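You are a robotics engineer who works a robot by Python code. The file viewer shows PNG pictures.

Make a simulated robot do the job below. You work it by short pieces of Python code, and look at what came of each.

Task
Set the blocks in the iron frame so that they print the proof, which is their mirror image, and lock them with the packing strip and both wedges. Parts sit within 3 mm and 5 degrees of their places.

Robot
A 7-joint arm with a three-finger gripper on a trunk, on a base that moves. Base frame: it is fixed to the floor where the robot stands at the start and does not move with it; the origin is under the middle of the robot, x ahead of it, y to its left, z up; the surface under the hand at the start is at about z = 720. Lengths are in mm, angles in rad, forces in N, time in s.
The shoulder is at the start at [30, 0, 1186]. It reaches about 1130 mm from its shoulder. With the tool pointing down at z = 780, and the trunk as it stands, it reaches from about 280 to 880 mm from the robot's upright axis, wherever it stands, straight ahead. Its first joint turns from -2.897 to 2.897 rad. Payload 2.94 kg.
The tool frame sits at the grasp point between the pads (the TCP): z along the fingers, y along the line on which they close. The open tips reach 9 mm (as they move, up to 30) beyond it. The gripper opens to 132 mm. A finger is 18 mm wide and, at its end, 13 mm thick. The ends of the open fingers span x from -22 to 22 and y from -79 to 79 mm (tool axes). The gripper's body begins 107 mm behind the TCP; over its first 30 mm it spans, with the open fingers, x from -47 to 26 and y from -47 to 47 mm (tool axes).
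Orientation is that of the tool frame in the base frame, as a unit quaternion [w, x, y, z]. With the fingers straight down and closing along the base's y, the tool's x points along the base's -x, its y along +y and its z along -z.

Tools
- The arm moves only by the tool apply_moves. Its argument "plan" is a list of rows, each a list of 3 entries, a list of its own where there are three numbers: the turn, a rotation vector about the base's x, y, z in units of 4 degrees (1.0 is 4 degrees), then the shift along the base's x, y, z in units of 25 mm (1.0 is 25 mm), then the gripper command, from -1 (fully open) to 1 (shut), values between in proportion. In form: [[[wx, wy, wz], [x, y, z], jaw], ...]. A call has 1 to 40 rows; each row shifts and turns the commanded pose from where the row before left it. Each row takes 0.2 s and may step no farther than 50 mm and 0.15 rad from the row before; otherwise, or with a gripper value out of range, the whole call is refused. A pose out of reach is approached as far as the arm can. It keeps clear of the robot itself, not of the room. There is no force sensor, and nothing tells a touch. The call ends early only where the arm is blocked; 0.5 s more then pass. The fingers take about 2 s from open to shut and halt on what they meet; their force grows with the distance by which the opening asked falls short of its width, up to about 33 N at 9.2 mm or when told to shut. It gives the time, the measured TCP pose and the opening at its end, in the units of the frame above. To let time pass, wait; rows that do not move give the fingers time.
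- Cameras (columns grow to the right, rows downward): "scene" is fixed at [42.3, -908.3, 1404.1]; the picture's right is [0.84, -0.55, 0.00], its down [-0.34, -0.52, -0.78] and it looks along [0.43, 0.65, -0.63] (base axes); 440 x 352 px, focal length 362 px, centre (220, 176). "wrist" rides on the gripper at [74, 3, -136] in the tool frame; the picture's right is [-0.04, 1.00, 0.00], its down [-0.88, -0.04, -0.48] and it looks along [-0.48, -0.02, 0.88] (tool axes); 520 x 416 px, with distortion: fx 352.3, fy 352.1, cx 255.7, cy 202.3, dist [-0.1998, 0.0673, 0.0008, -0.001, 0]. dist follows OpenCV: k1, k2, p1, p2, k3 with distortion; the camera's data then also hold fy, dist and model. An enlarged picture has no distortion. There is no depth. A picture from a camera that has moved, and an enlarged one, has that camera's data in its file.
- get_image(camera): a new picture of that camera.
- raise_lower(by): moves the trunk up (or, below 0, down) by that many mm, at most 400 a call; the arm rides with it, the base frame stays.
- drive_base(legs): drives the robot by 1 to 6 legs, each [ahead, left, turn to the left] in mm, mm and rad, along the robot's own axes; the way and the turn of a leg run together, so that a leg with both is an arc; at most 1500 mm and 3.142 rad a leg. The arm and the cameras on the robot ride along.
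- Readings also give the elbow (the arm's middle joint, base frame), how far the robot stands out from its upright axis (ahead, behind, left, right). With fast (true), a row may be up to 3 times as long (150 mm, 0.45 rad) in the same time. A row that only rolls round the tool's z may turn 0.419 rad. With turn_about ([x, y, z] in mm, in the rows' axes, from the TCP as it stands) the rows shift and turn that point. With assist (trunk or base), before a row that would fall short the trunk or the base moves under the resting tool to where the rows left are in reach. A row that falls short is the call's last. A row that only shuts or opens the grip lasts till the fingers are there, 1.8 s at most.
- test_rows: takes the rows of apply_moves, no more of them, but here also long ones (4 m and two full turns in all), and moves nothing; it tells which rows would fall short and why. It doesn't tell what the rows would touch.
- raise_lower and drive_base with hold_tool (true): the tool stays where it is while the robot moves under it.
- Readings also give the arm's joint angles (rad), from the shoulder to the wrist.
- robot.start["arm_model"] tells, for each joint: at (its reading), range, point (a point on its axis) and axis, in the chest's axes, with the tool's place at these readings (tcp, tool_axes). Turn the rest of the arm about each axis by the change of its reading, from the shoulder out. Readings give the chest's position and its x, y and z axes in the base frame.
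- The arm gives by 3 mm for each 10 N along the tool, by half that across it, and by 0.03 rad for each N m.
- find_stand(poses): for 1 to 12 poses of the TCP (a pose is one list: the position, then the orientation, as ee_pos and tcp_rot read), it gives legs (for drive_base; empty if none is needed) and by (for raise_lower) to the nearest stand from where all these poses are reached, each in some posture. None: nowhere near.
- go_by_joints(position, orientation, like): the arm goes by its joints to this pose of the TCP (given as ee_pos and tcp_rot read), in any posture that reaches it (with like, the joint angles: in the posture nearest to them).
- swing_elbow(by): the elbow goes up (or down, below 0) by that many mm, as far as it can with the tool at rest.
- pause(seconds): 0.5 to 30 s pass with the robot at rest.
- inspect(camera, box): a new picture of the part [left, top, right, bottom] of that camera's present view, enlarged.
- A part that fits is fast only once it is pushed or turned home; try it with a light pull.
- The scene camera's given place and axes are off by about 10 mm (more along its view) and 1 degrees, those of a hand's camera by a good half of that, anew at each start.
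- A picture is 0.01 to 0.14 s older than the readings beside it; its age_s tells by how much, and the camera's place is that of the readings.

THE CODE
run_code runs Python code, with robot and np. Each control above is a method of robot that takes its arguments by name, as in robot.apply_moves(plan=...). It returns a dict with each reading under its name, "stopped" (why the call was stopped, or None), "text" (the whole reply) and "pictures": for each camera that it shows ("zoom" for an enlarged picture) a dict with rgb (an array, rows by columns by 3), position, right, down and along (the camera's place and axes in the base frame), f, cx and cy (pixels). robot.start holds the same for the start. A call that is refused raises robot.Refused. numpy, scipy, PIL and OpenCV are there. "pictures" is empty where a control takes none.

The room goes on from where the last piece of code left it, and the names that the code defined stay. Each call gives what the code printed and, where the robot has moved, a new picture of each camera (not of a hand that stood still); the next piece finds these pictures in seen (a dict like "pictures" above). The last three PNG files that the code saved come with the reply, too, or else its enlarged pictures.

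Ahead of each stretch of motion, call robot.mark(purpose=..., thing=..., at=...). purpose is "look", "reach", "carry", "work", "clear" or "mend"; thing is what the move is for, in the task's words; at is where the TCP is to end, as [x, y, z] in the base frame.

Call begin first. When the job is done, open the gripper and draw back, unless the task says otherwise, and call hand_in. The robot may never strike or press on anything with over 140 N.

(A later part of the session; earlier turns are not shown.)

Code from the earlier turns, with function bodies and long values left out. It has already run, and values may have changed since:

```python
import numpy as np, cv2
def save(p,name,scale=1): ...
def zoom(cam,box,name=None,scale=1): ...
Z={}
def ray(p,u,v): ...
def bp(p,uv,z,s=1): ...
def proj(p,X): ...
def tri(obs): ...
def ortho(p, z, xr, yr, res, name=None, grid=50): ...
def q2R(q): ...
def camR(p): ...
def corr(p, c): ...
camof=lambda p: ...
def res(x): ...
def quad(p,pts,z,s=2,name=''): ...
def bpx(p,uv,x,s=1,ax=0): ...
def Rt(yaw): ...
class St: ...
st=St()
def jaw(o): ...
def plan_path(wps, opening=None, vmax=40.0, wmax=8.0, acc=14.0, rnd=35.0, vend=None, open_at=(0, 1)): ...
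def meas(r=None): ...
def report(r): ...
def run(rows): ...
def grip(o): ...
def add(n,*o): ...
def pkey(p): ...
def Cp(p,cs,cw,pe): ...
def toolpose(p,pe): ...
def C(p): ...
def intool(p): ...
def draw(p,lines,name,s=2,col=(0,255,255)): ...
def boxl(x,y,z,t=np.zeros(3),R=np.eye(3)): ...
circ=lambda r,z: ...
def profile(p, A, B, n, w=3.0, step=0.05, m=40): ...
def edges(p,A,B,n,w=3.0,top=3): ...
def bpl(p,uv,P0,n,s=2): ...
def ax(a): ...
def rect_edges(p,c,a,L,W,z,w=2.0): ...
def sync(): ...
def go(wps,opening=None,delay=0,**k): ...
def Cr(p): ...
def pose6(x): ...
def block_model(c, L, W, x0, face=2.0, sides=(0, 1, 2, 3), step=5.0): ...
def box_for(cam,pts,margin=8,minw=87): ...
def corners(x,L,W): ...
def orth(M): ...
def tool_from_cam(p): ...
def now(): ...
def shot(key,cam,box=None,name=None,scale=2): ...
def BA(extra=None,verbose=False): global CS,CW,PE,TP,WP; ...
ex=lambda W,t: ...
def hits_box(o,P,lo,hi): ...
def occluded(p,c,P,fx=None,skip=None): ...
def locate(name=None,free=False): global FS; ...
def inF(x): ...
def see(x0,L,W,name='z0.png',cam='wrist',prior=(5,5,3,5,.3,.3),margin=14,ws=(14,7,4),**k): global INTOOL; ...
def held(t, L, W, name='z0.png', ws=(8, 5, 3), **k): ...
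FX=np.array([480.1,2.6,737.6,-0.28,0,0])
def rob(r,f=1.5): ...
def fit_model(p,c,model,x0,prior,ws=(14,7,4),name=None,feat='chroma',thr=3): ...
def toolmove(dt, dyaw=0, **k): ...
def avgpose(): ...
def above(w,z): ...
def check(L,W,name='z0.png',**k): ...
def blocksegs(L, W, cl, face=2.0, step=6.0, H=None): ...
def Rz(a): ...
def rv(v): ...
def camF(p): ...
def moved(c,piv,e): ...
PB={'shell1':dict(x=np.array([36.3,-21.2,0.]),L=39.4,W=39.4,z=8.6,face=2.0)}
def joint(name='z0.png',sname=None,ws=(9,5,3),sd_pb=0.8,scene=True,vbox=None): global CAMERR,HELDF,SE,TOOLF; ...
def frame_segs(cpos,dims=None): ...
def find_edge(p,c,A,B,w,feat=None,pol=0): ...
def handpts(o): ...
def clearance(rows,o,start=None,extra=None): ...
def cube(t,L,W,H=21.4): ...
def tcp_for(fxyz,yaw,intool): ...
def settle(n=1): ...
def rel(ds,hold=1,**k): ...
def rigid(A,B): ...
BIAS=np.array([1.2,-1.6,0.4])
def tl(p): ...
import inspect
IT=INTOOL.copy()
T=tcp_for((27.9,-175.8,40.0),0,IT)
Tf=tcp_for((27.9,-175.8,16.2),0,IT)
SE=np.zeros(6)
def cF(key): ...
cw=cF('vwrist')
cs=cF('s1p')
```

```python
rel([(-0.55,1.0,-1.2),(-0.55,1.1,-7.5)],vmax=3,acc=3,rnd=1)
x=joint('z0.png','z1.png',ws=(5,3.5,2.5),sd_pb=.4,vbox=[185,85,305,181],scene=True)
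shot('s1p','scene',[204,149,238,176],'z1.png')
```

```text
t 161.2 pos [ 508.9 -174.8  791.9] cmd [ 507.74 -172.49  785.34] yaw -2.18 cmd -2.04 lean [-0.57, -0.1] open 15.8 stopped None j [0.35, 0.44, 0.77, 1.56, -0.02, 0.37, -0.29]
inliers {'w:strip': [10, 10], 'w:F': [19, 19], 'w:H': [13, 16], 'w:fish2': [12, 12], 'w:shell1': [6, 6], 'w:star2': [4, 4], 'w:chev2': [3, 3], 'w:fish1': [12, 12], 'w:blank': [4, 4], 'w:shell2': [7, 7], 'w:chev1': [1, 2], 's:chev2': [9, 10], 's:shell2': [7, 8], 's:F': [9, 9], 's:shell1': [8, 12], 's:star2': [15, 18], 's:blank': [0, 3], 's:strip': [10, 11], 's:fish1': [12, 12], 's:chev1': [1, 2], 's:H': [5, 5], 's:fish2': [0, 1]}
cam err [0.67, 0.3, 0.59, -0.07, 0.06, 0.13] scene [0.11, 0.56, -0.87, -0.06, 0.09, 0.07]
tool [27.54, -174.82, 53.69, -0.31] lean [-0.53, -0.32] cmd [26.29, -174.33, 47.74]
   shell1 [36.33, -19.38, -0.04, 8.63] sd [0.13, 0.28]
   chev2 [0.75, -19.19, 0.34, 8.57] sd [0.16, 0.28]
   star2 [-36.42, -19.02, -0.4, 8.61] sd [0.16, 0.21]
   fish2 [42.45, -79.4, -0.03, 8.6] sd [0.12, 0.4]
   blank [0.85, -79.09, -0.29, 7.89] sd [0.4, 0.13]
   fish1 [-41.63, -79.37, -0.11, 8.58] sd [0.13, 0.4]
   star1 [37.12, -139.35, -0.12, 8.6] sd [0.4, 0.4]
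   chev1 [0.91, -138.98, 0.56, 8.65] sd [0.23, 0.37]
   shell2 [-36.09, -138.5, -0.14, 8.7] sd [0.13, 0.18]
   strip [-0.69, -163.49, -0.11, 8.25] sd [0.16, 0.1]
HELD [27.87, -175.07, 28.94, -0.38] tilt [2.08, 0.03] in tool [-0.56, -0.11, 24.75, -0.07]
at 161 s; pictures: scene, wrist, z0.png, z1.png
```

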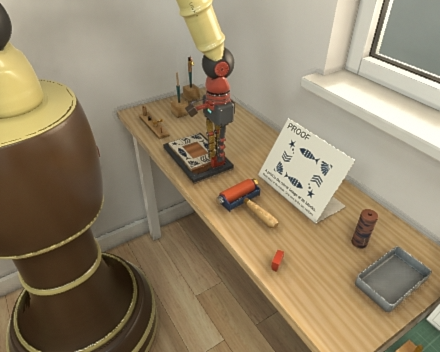

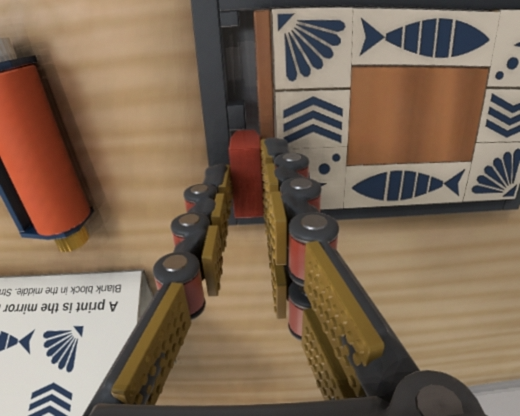

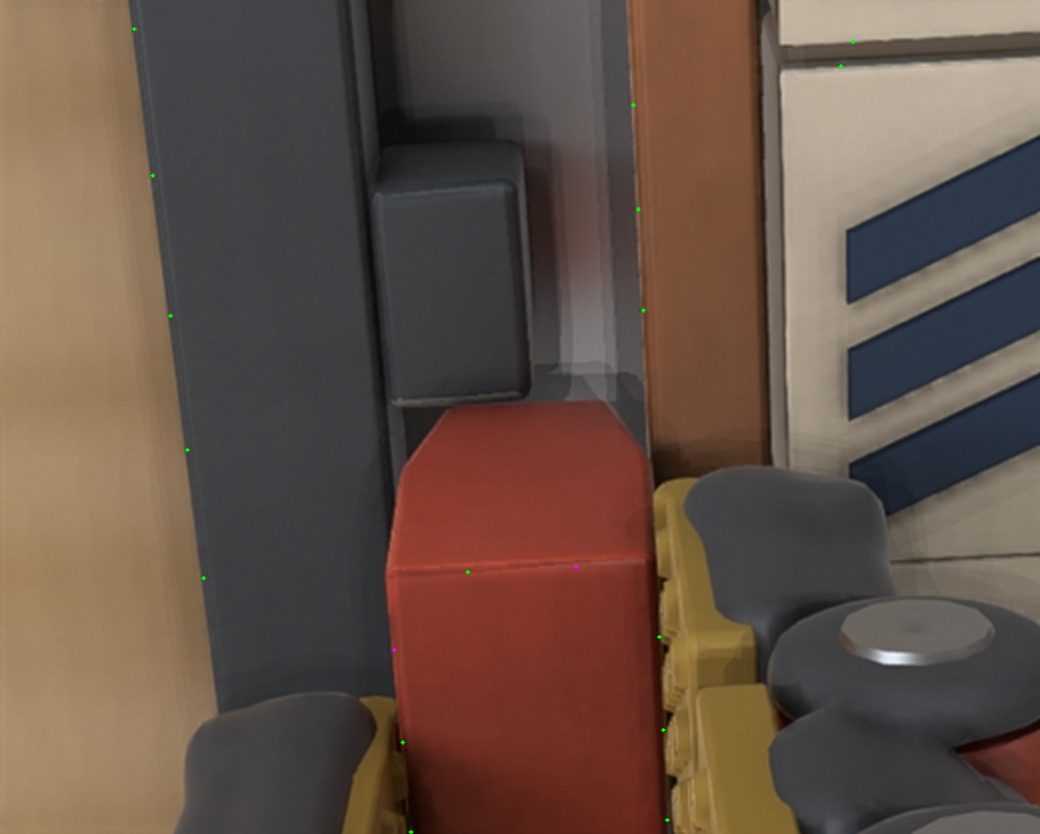

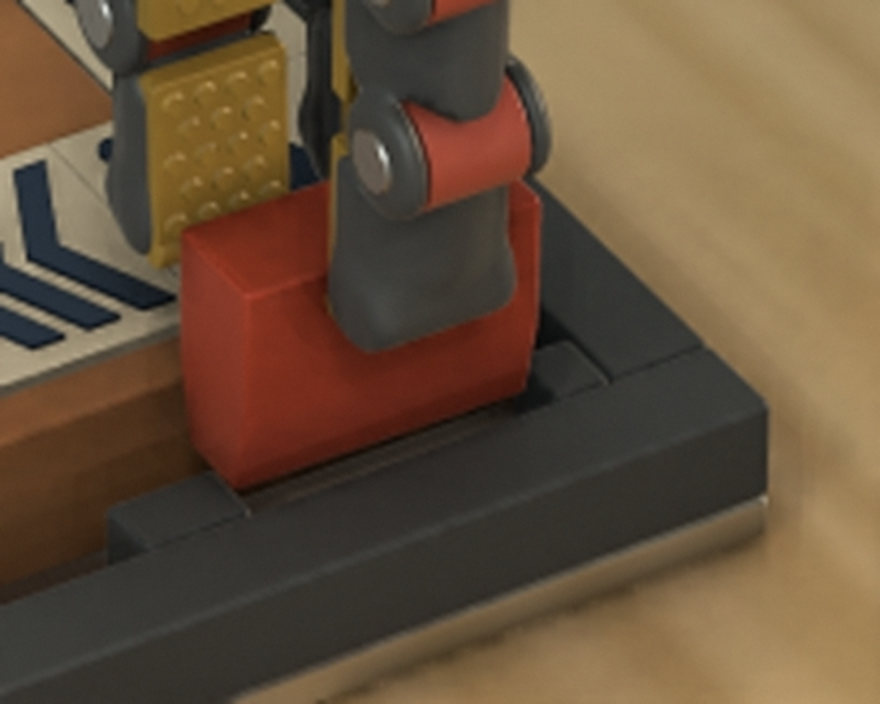

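```python
shot('w1q','wrist',[220,113,270,153],'z0.png')
shot('s1q','scene',[219,156,234,168],'z1.png')
cw=cF('vwrist'); cs=cF('s1p')
print('lug far edge',bp(cw,[(392,406),(531,398)],-0.1,2)); print('foot near edge',bp(cw,[(449,408),(604,401)],-0.1,2))
print('scene foot',bp(cs,[(238,490),(525,390)],-0.1,2))
print('scene lugs',bp(cs,[(215,472),(250,513),(553,399),(609,381)],-0.1,2))
```

```text
lug far edge [[   6.88 -184.13   -0.1 ]
 [   6.86 -174.84   -0.1 ]]
foot near edge [[   7.23 -180.34   -0.1 ]
 [   7.34 -169.99   -0.1 ]]
scene foot [[   8.15 -179.72   -0.1 ]
 [  46.9  -180.69   -0.1 ]]
scene lugs [[   7.57 -175.37   -0.1 ]
 [   7.16 -184.19   -0.1 ]
 [  48.82 -183.89   -0.1 ]
 [  56.34 -184.34   -0.1 ]]
at 161 s; pictures: z0.png, z1.png
```

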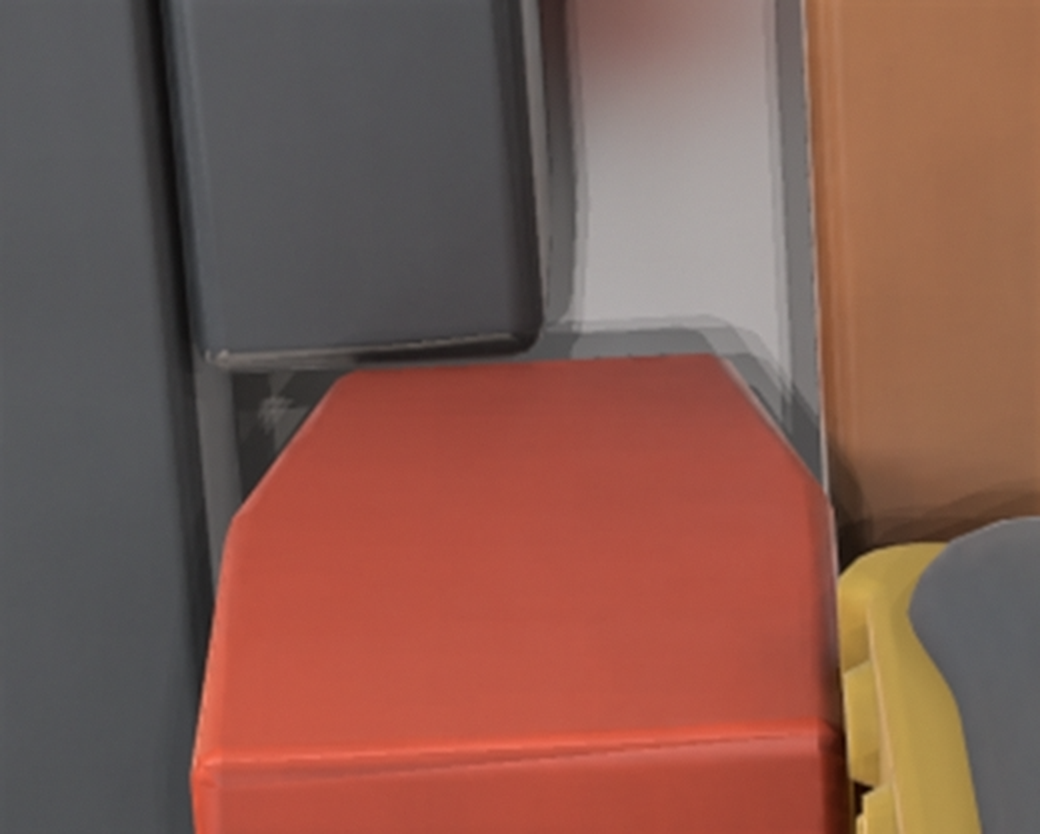

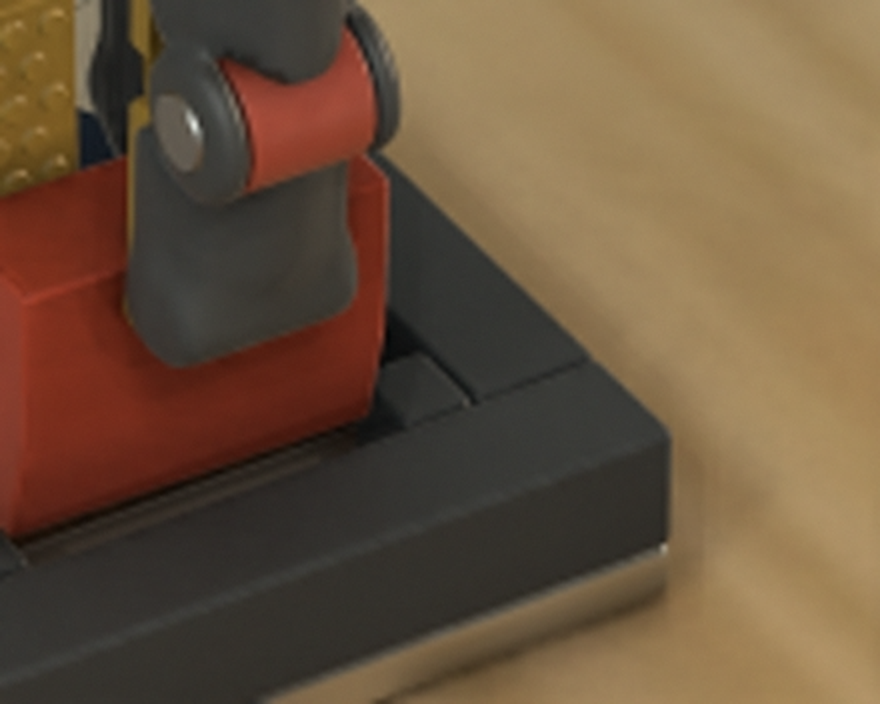

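```python
robot.mark(purpose='mend',thing='first wedge',at=[float(a) for a in Tf[:3]])
rel([(0.5,-0.3,3.6),(1.0,-0.5,3.6),(1.0,-0.5,-1.0)],vmax=2.5,acc=3,rnd=0.4)
x=joint('z0.png','z1.png',ws=(5,3.5,2.5),sd_pb=.4,vbox=[185,85,305,181],scene=True)
shot('s1p','scene',[204,149,238,176],'z1.png')
```

```text
t 162.6 pos [ 509.9 -174.9  784.9] cmd [ 508.72 -173.02  784.34] yaw -2.18 cmd -2.04 lean [-0.35, -0.22] open 15.8 stopped None j [0.35, 0.46, 0.77, 1.56, -0.01, 0.36, -0.3]
inliers {'w:strip': [13, 15], 'w:F': [18, 18], 'w:H': [15, 16], 'w:fish2': [12, 12], 'w:shell1': [5, 5], 'w:star2': [2, 2], 'w:chev2': [2, 2], 'w:blank': [3, 3], 'w:chev1': [4, 4], 'w:shell2': [11, 11], 's:chev2': [9, 10], 's:shell2': [13, 17], 's:F': [9, 9], 's:shell1': [11, 12], 's:star2': [18, 18], 's:blank': [0, 2], 's:strip': [17, 17], 's:fish1': [12, 12], 's:chev1': [4, 4], 's:H': [5, 5], 's:fish2': [0, 1]}
cam err [0.1, 1.07, -0.94, -0.14, 0.15, 0.07] scene [0.18, 0.81, -1.0, -0.06, 0.1, 0.1]
tool [29.0, -175.97, 47.69, -0.36] lean [-0.43, -0.34] cmd [27.29, -174.83, 46.74]
   shell1 [36.34, -19.31, -0.13, 8.64] sd [0.14, 0.28]
   chev2 [0.74, -19.15, 0.55, 8.58] sd [0.16, 0.28]
   star2 [-36.37, -18.89, -0.25, 8.6] sd [0.17, 0.23]
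   fish2 [42.49, -79.4, 0.04, 8.61] sd [0.12, 0.4]
   blank [0.85, -78.95, -0.34, 7.88] sd [0.4, 0.15]
   fish1 [-41.65, -79.37, -0.01, 8.6] sd [0.17, 0.4]
   star1 [37.12, -139.35, -0.12, 8.6] sd [0.4, 0.4]
   chev1 [1.17, -138.98, 0.03, 8.6] sd [0.14, 0.4]
   shell2 [-36.01, -138.12, -0.21, 8.7] sd [0.14, 0.11]
   strip [-0.99, -163.41, -0.11, 8.28] sd [0.32, 0.1]
HELD [29.72, -176.23, 23.01, -0.36] tilt [1.6, 0.18] in tool [-0.91, -0.11, 24.68, 0.01]
at 163 s; pictures: scene, wrist, z0.png, z1.png
```

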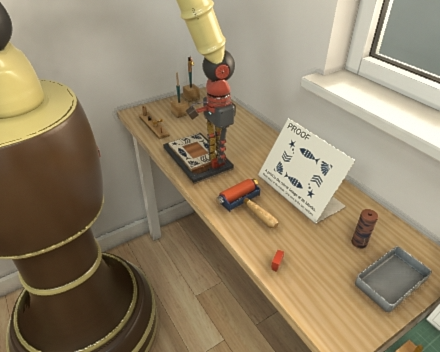

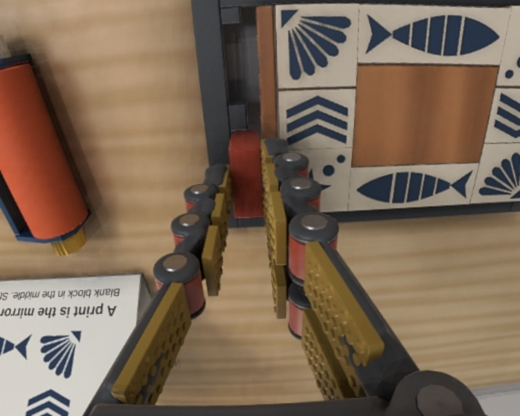

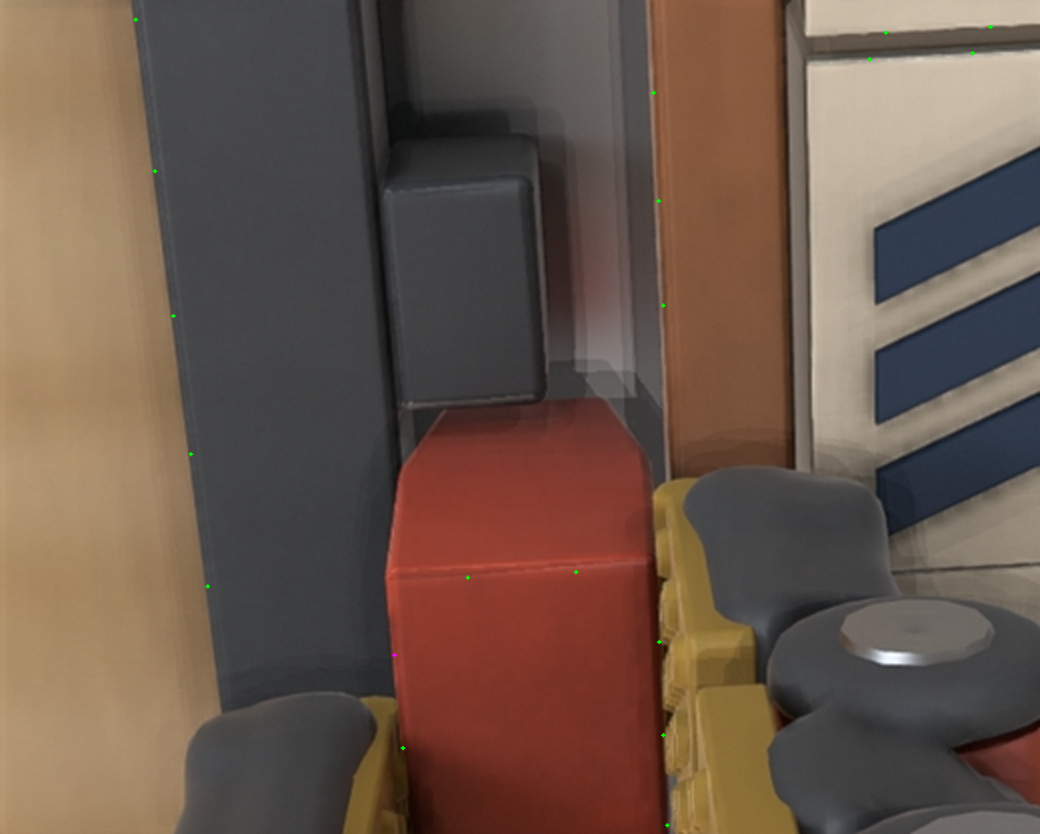

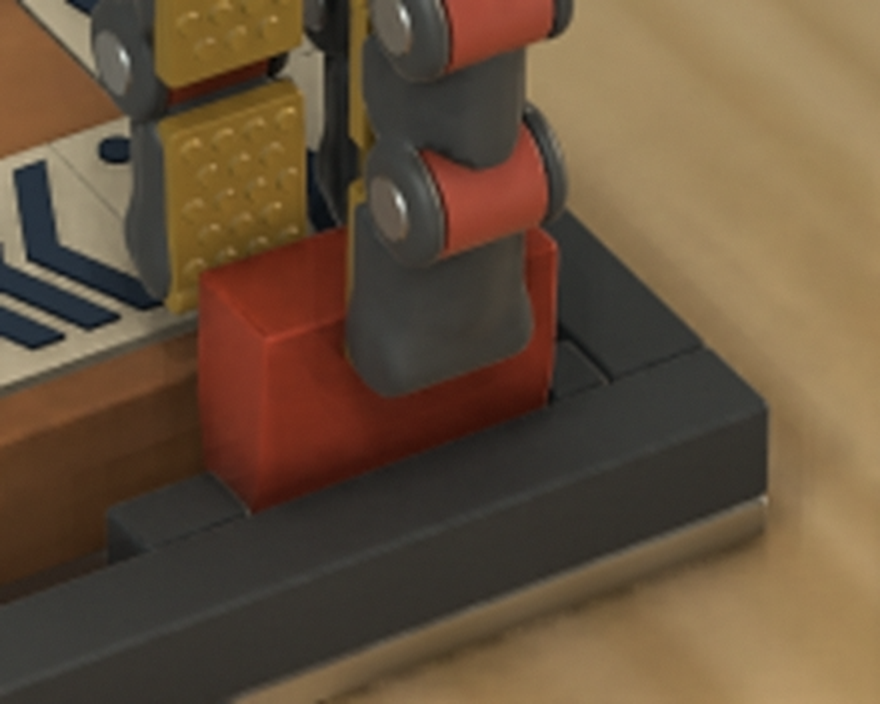

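```python
robot.mark(purpose='carry',thing='first wedge',at=[float(a) for a in Tf[:3]])
rel([(-0.6,0.25,-2.5),(-0.8,0.25,-8.0)],vmax=3,acc=3,rnd=1)
x=joint('z0.png','z1.png',ws=(5,3.5,2.5),sd_pb=.4,vbox=[185,85,305,181],scene=True)
shot('s1p','scene',[204,149,238,176],'z1.png')
```

```text
t 163.7 pos [ 508.5 -173.7  779.3] cmd [ 507.93 -172.75  776.34] yaw -2.29 cmd -2.04 lean [0.11, -0.12] open 15.8 stopped None j [0.35, 0.47, 0.78, 1.55, -0.0, 0.34, -0.31]
inliers {'w:strip': [14, 15], 'w:F': [18, 18], 'w:H': [15, 16], 'w:fish2': [6, 6], 'w:shell1': [4, 4], 'w:star2': [2, 2], 'w:chev2': [1, 1], 'w:fish1': [10, 10], 'w:blank': [4, 4], 'w:chev1': [6, 6], 'w:shell2': [12, 12], 's:chev2': [9, 10], 's:shell2': [6, 19], 's:F': [5, 6], 's:shell1': [12, 12], 's:star2': [17, 17], 's:blank': [2, 3], 's:strip': [16, 16], 's:fish1': [12, 14], 's:chev1': [6, 6], 's:H': [5, 5], 's:fish2': [1, 1]}
cam err [0.06, 0.16, 0.54, -0.36, 0.15, -0.02] scene [0.3, 1.17, -1.3, -0.03, 0.14, 0.15]
tool [27.58, -175.76, 40.76, -0.39] lean [-0.03, -0.42] cmd [26.49, -174.58, 38.74]
   shell1 [36.41, -19.29, -0.19, 8.62] sd [0.15, 0.28]
   chev2 [0.7, -19.12, 0.85, 8.57] sd [0.18, 0.28]
   star2 [-36.42, -18.82, 0.08, 8.57] sd [0.17, 0.23]
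   fish2 [42.51, -79.4, -0.05, 8.6] sd [0.17, 0.4]
   blank [0.76, -78.82, -0.24, 7.87] sd [0.28, 0.2]
   fish1 [-41.6, -79.37, -0.22, 8.59] sd [0.13, 0.4]
   star1 [37.12, -139.35, -0.12, 8.6] sd [0.4, 0.4]
   chev1 [1.23, -138.98, -0.27, 8.57] sd [0.13, 0.4]
   shell2 [-36.06, -139.18, -0.23, 8.85] sd [0.13, 0.11]
   strip [-1.19, -163.34, -0.17, 8.22] sd [0.27, 0.09]
HELD [28.21, -176.09, 15.81, -0.39] tilt [1.19, 0.15] in tool [-0.64, -0.14, 24.96, -0.0]
at 164 s; pictures: scene, wrist, z0.png, z1.png
```

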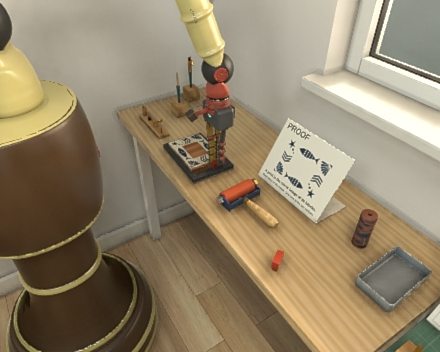

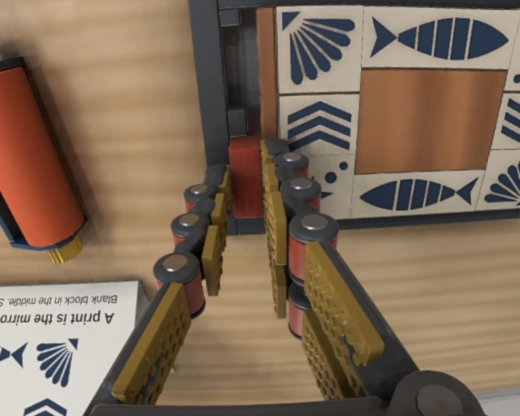

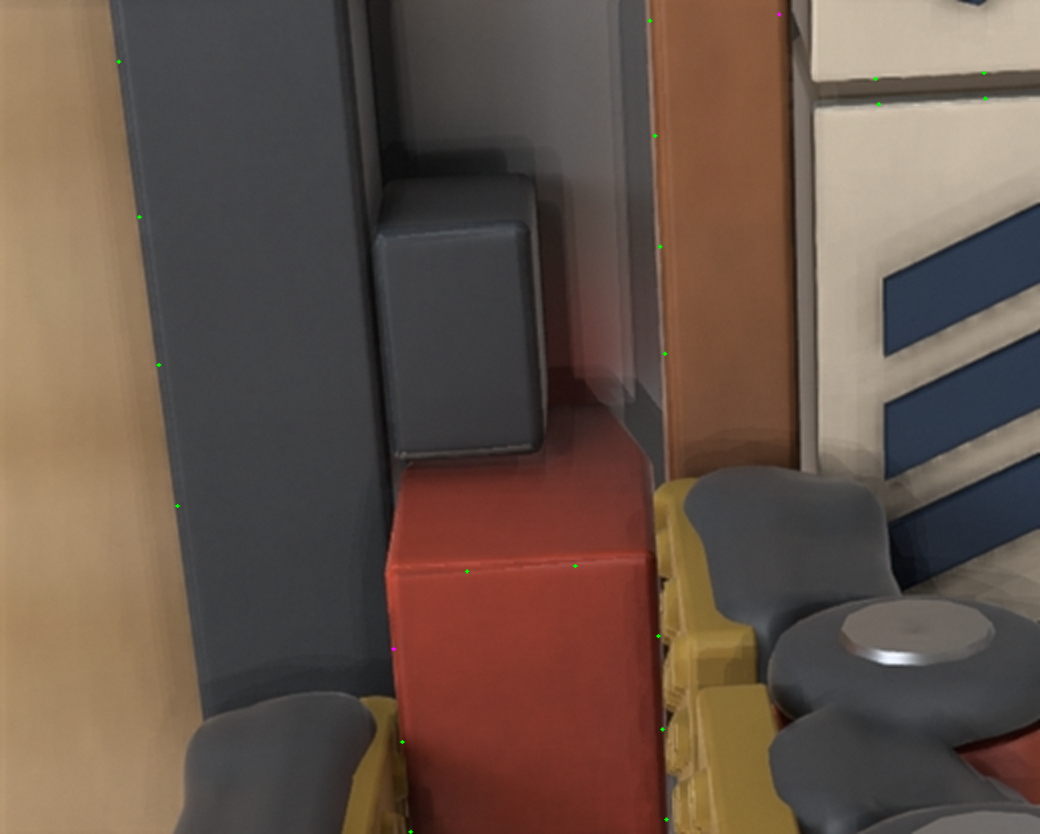

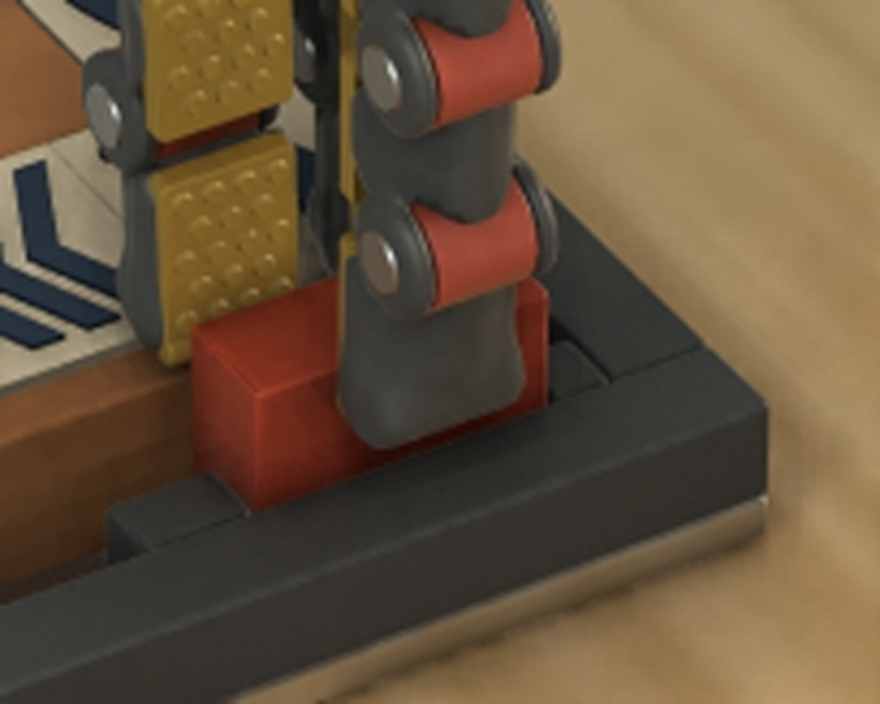

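```python
robot.mark(purpose='work',thing='first wedge',at=[float(a) for a in Tf[:3]])
rel([(0,0,-3.5)],vmax=3,acc=3)
x=joint('z0.png','z1.png',ws=(5,3.5,2.5),sd_pb=.4,vbox=[185,85,305,181],scene=True)
shot('s1p','scene',[204,149,238,176],'z1.png')
```

```text
t 164.6 pos [ 508.5 -173.6  779.3] cmd [ 507.93 -172.75  772.84] yaw -2.29 cmd -2.04 lean [0.11, -0.12] open 15.8 stopped None j [0.35, 0.47, 0.78, 1.55, -0.01, 0.34, -0.3]
inliers {'w:strip': [9, 9], 'w:F': [18, 18], 'w:H': [15, 16], 'w:fish2': [6, 6], 'w:shell1': [4, 4], 'w:star2': [2, 2], 'w:chev2': [1, 1], 'w:fish1': [8, 8], 'w:blank': [3, 3], 'w:chev1': [6, 6], 'w:shell2': [8, 8], 's:chev2': [9, 10], 's:shell2': [8, 14], 's:F': [4, 6], 's:shell1': [12, 12], 's:star2': [18, 18], 's:blank': [0, 3], 's:strip': [10, 10], 's:fish1': [12, 12], 's:chev1': [6, 6], 's:H': [5, 5], 's:fish2': [1, 1]}
cam err [0.16, 0.1, 0.27, -0.23, 0.09, 0.06] scene [0.37, 1.5, -1.51, -0.03, 0.19, 0.16]
tool [27.65, -175.82, 40.53, -0.31] lean [-0.02, -0.38] cmd [26.49, -174.58, 35.24]
   shell1 [36.37, -19.27, -0.15, 8.61] sd [0.15, 0.28]
   chev2 [0.6, -19.11, 0.87, 8.58] sd [0.17, 0.28]
   star2 [-36.48, -18.81, -0.08, 8.59] sd [0.17, 0.22]
   fish2 [42.49, -79.4, -0.06, 8.6] sd [0.17, 0.4]
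   blank [0.76, -78.87, -0.06, 7.89] sd [0.4, 0.24]
   fish1 [-41.65, -79.37, -0.06, 8.57] sd [0.14, 0.4]
   star1 [37.12, -139.35, -0.12, 8.6] sd [0.4, 0.4]
   chev1 [1.22, -138.98, -0.28, 8.56] sd [0.13, 0.4]
   shell2 [-36.04, -138.29, -0.07, 8.76] sd [0.14, 0.16]
   strip [-1.3, -163.41, -0.16, 8.28] sd [0.26, 0.1]
HELD [28.19, -176.13, 15.76, -0.32] tilt [1.25, 0.07] in tool [-0.55, -0.15, 24.77, -0.0]
at 165 s; pictures: scene, wrist, z0.png, z1.png
```

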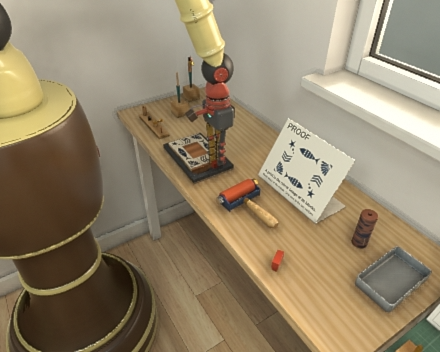

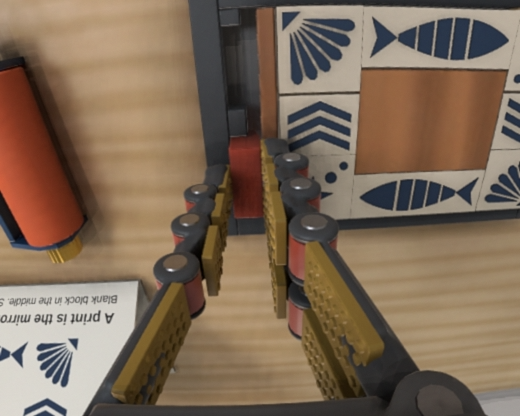

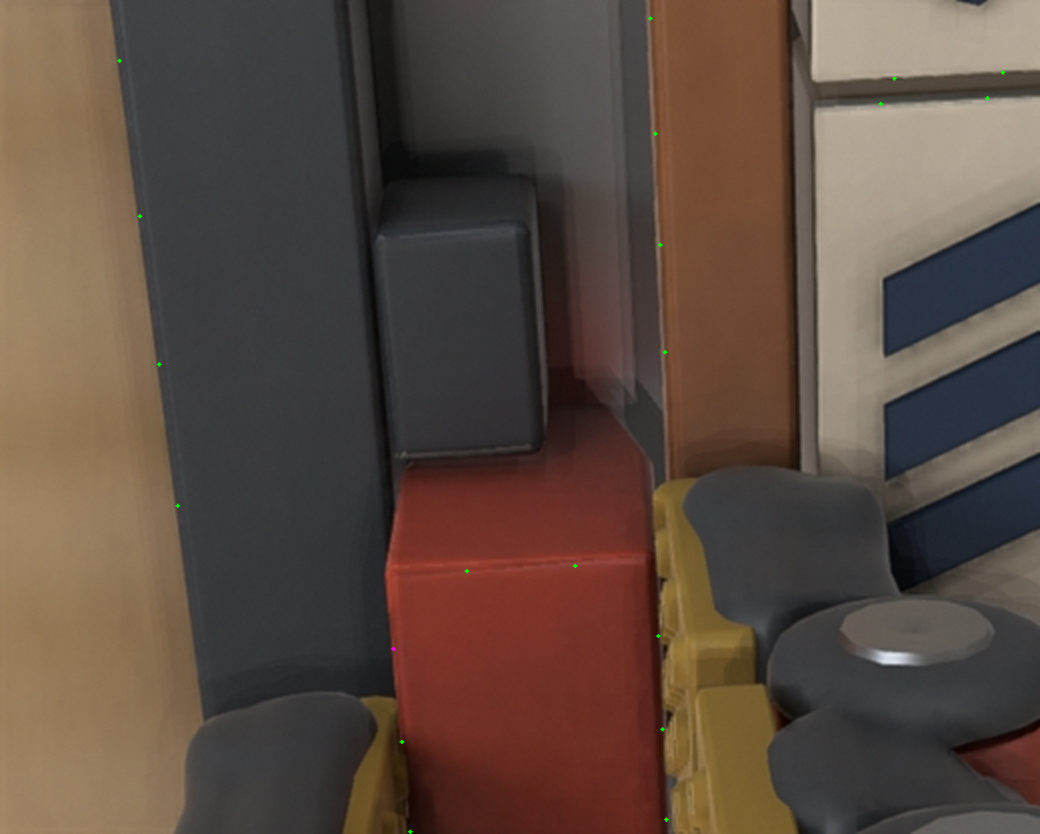

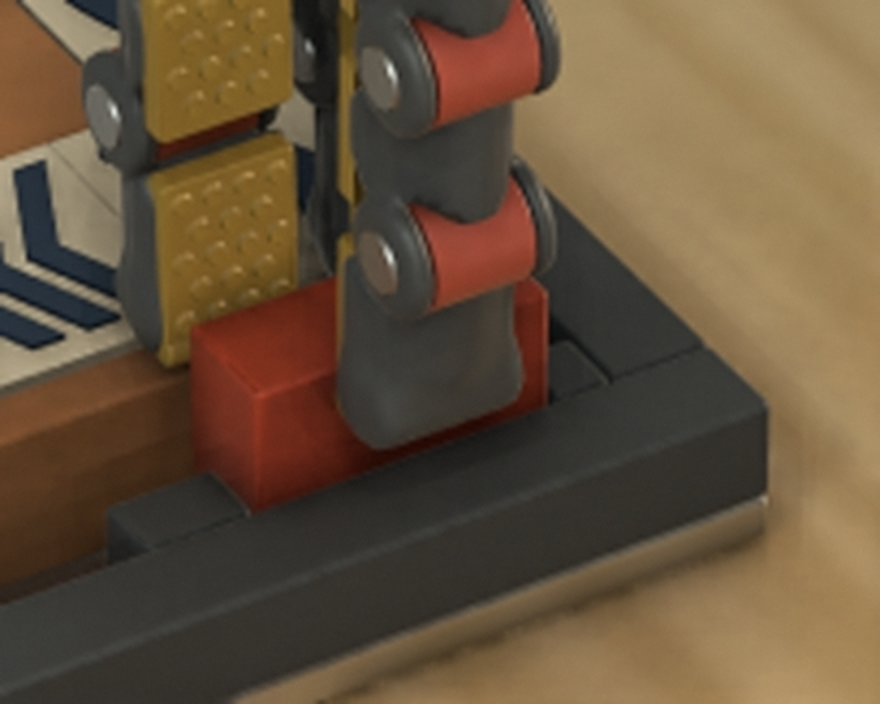

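```python
PB['wedge1']=dict(x=np.array([28.1,-176.1,-0.3]),L=39.0,W=15.6,z=15.8,face=0.3,H=28.6,sdz=0.4)
X=quad(Z['w2s'],[(462,120),(601,171),(475,443),(334,391)],748.0)
print(bp(Cr(Z['w2s']),[(328,574),(426,611)],719.2,2))
W2=X.mean(0)
T=np.r_[W2[:2]-BIAS[:2],790,30.3]
b=st.pos+[0,0,5.5]
rows=plan_path([np.r_[b[:2],845,st.yaw],above(T,845),T],rnd=[40,35],vend=8)
clearance(rows,27); print(len(rows),robot.test_rows(plan=rows)['text'])
```

```text
centre [ 432.43 -547.46  748.  ] sides [15.3 38.9 15.  39.1] dirs [ -59.2 -149.8  121.6   30.6]
    [[445.3, -531.0], [453.2, -544.1], [419.6, -563.7], [411.7, -550.9]]
[[ 412.51 -553.06  719.2 ]
 [ 418.12 -562.17  719.2 ]]
{'roller': (28.0, [491.0, -256.0, 845.0])}
17 every row is in reach
at 165 s; pictures: scene, wrist
```

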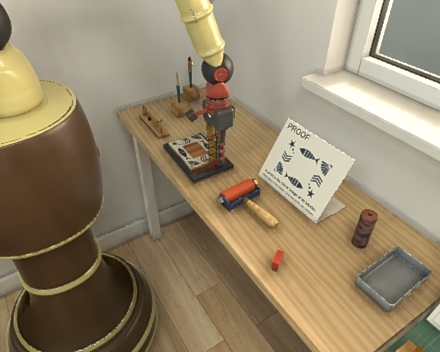

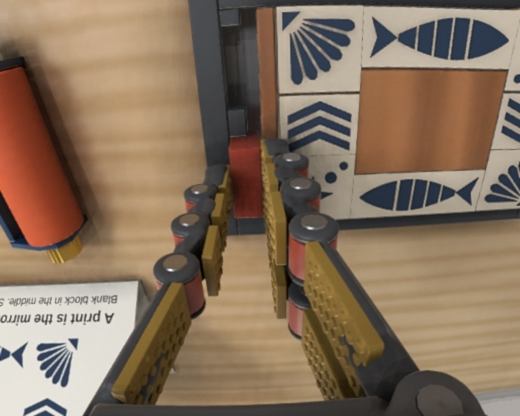

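```python
robot.mark(purpose='clear',thing='first wedge',at=[float(st.pos[0]),float(st.pos[1]),800.0])
run(plan_path([np.r_[st.pos+[0,0,5.3],st.yaw]],vmax=4,acc=5)+[[[0,0,0],[0,0,0],jaw(20)]])
print(st.last['opening'])
assert st.last['opening']>17.5
robot.mark(purpose='reach',thing='second wedge',at=[float(T[0]),float(T[1]),773.0])
r=go([np.r_[st.pos[:2],845,st.yaw],above(T,845),T],opening=27,delay=3,rnd=[36,35],acc=10,vend=7)
W2=see([432.4,-547.5,748.0,30.4],39.0,15.6,'z0.png',prior=(5,5,0.7,5,.3,.3),ws=(14,7,4),face=0.3)
shot('w2h','wrist',[185,112,305,208],'z1.png')
shot('s2h','scene',[257,238,297,274],'z2.png')
```

```text
t 166.0 pos [ 508.  -174.9  779.6] cmd [ 507.93 -172.75  778.14] yaw -2.06 cmd -2.04 lean [0.23, -0.0] open 20.5 stopped None j [0.35, 0.46, 0.78, 1.56, 0.01, 0.34, -0.33]
20.5
t 170.0 pos [ 430.2 -547.8  791. ] cmd [ 431.23 -545.86  790.  ] yaw 30.49 cmd 30.30 lean [0.0, 0.0] open 27.8 stopped None j [0.94, 0.78, 0.55, 1.14, 0.0, 0.66, -1.47]
seen [432.68, -548.95, 746.85, 30.45, -0.33, 0.44] (15, 18) in tool [-1.22, -2.37, 43.43, 0.06]
at 170 s; pictures: scene, wrist, z0.png, z1.png, z2.png
```

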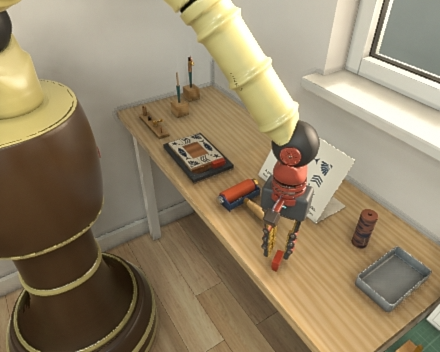

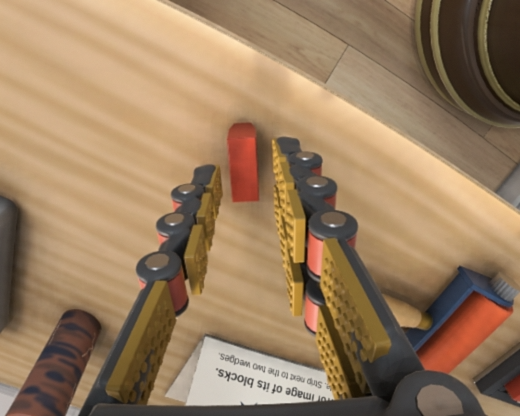

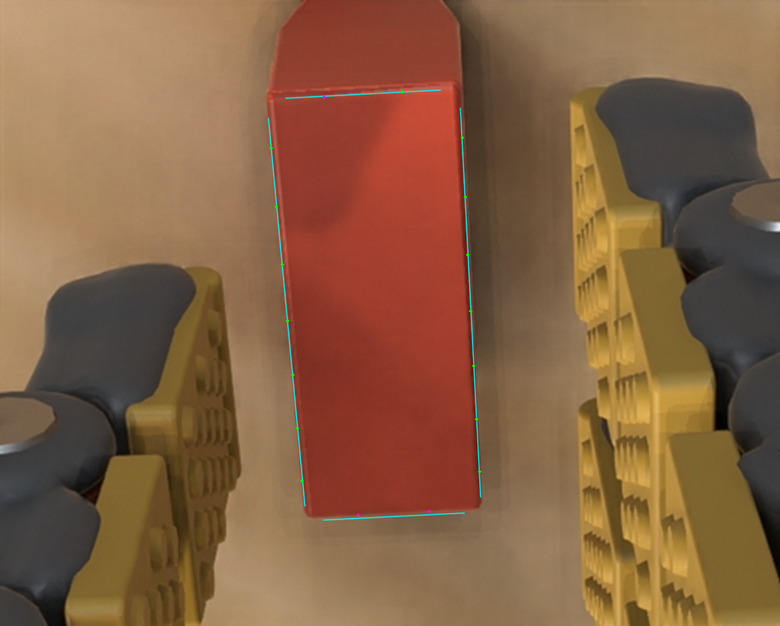

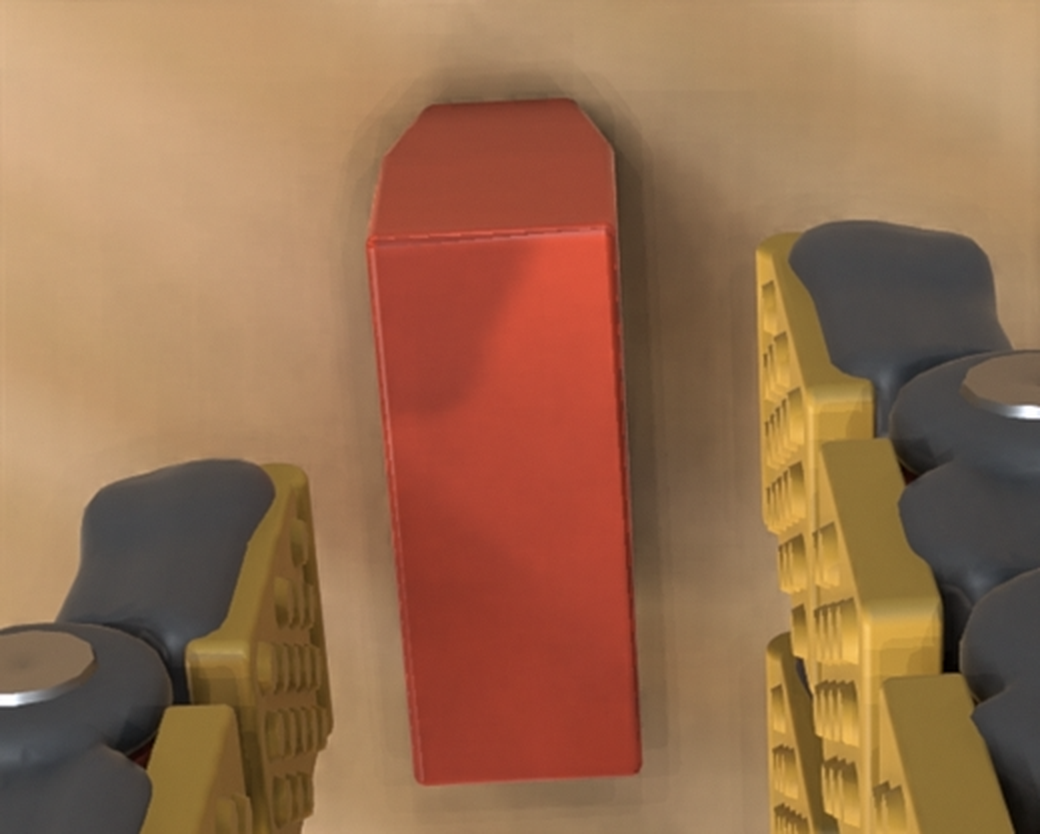

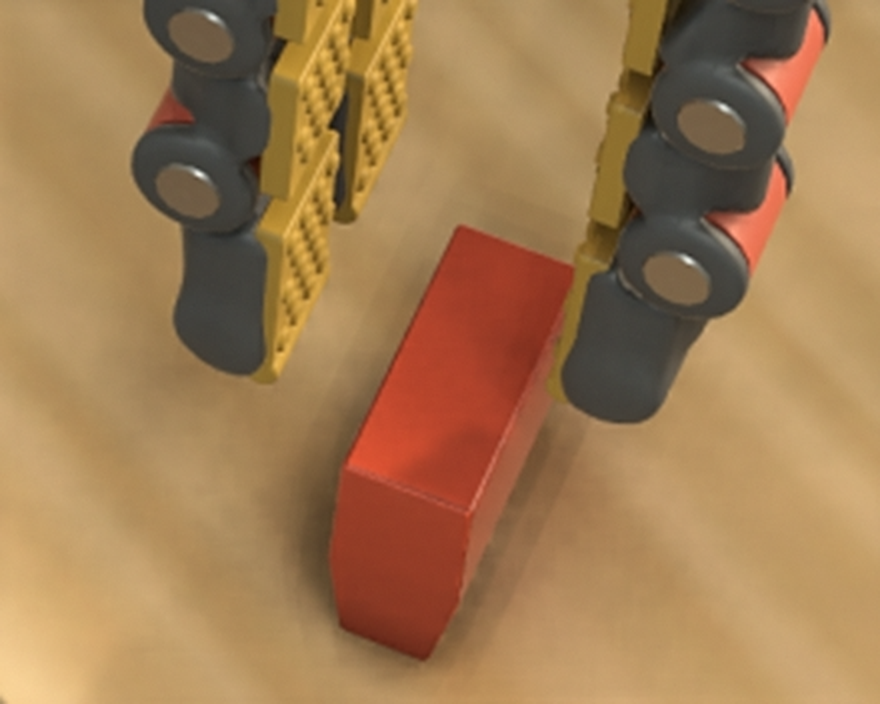

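```python
toolmove((-0.5,-2.0,18.4),0.05,vmax=12,acc=5)
x=held([0,0,24.8,0],39.0,15.6,'z0.png',ws=(8,5,3),face=0.3)
shot('s2h','scene',[257,238,297,274],'z2.png')
```

```text
t 171.1 pos [ 433.4 -549.6  772.7] cmd [ 432.67 -547.33  771.6 ] yaw 30.49 cmd 30.35 lean [-0.03, 0.11] open 27.8 stopped None j [0.94, 0.82, 0.55, 1.12, 0.0, 0.65, -1.47]
seen [432.25, -549.66, 749.12, 30.51, -1.36, 1.26] (18, 18) in tool [0.25, -0.57, 23.97, 0.02]
at 171 s; pictures: scene, wrist, z0.png, z2.png
```

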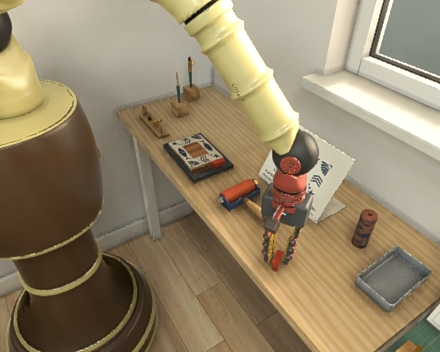

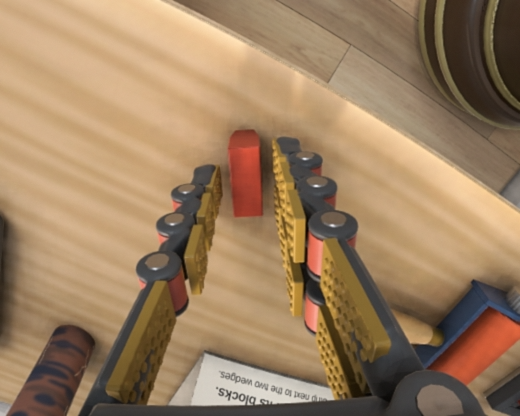

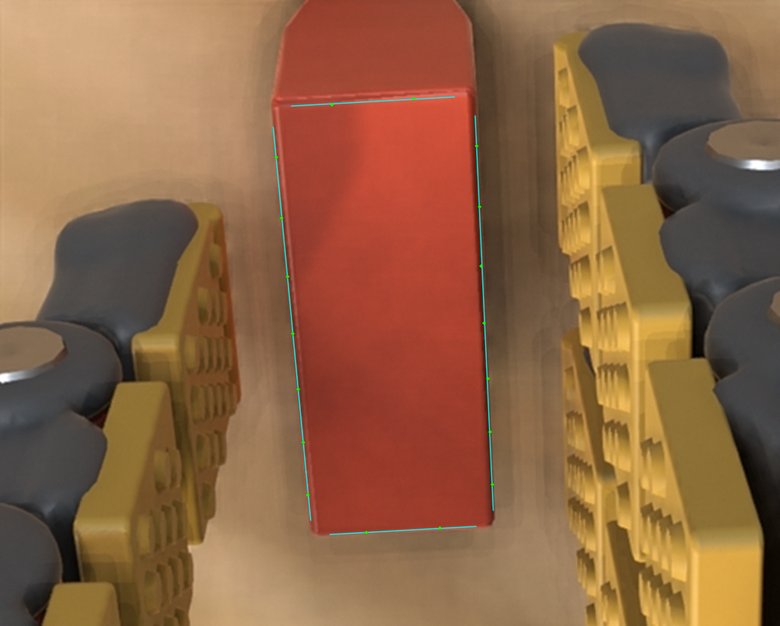

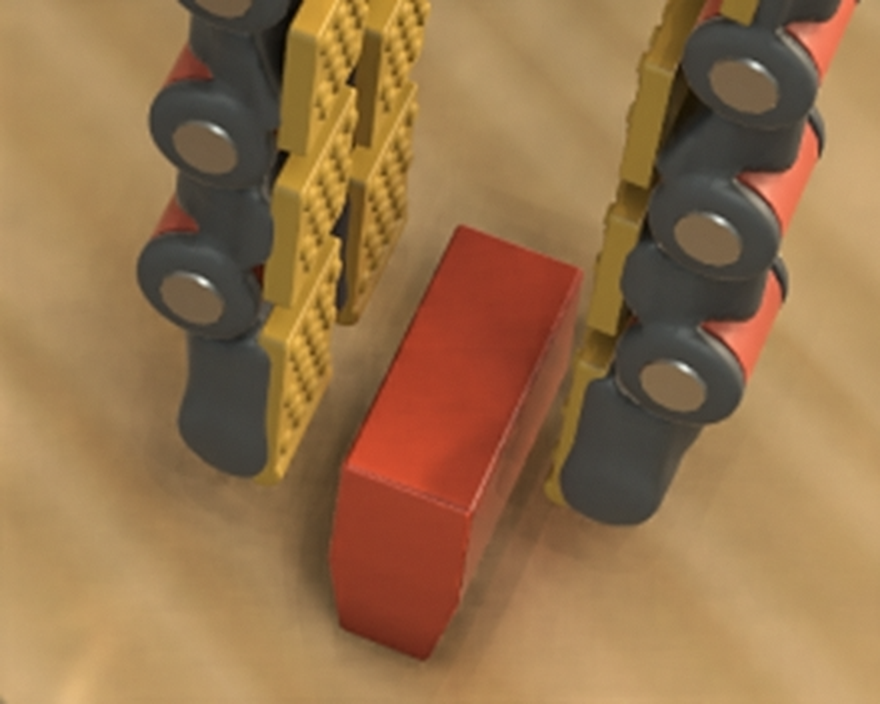

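```python
grip(11.0)
x=held([0,0,24.5,0],39.0,15.6,'z0.png',ws=(8,5,3),face=0.3)
shot('w2g','wrist',[185,125,305,221],'z1.png')
shot('s2h','scene',[257,238,297,274],'z2.png')
IT=INTOOL.copy()
T=tcp_for((-28.0,-175.6,39.5),0,IT); print(T)
rows=plan_path([np.r_[st.pos[:2],862,st.yaw],above(T,862),T],rnd=[40,40],vmax=36,acc=10,vend=5); clearance(rows,15.6,extra=cube(IT,39,15.6,29)); print(len(rows),robot.test_rows(plan=rows)['text'])
```

```text
t 172.1 pos [ 433.5 -550.1  772.8] cmd [ 432.67 -547.33  771.6 ] yaw 30.49 cmd 30.35 lean [-0.03, 0.11] open 16.0 stopped None j [0.94, 0.82, 0.55, 1.12, 0.0, 0.65, -1.47]
seen [432.89, -549.18, 747.48, 30.29, -0.82, 0.27] (15, 18) in tool [-0.69, -0.12, 25.68, -0.2]
[ 451.56 -170.33  802.38   -1.88]
{'roller': (22.3, [436.0, -479.0, 862.0])}
20 every row is in reach
at 172 s; pictures: scene, wrist, z0.png, z1.png, z2.png
```

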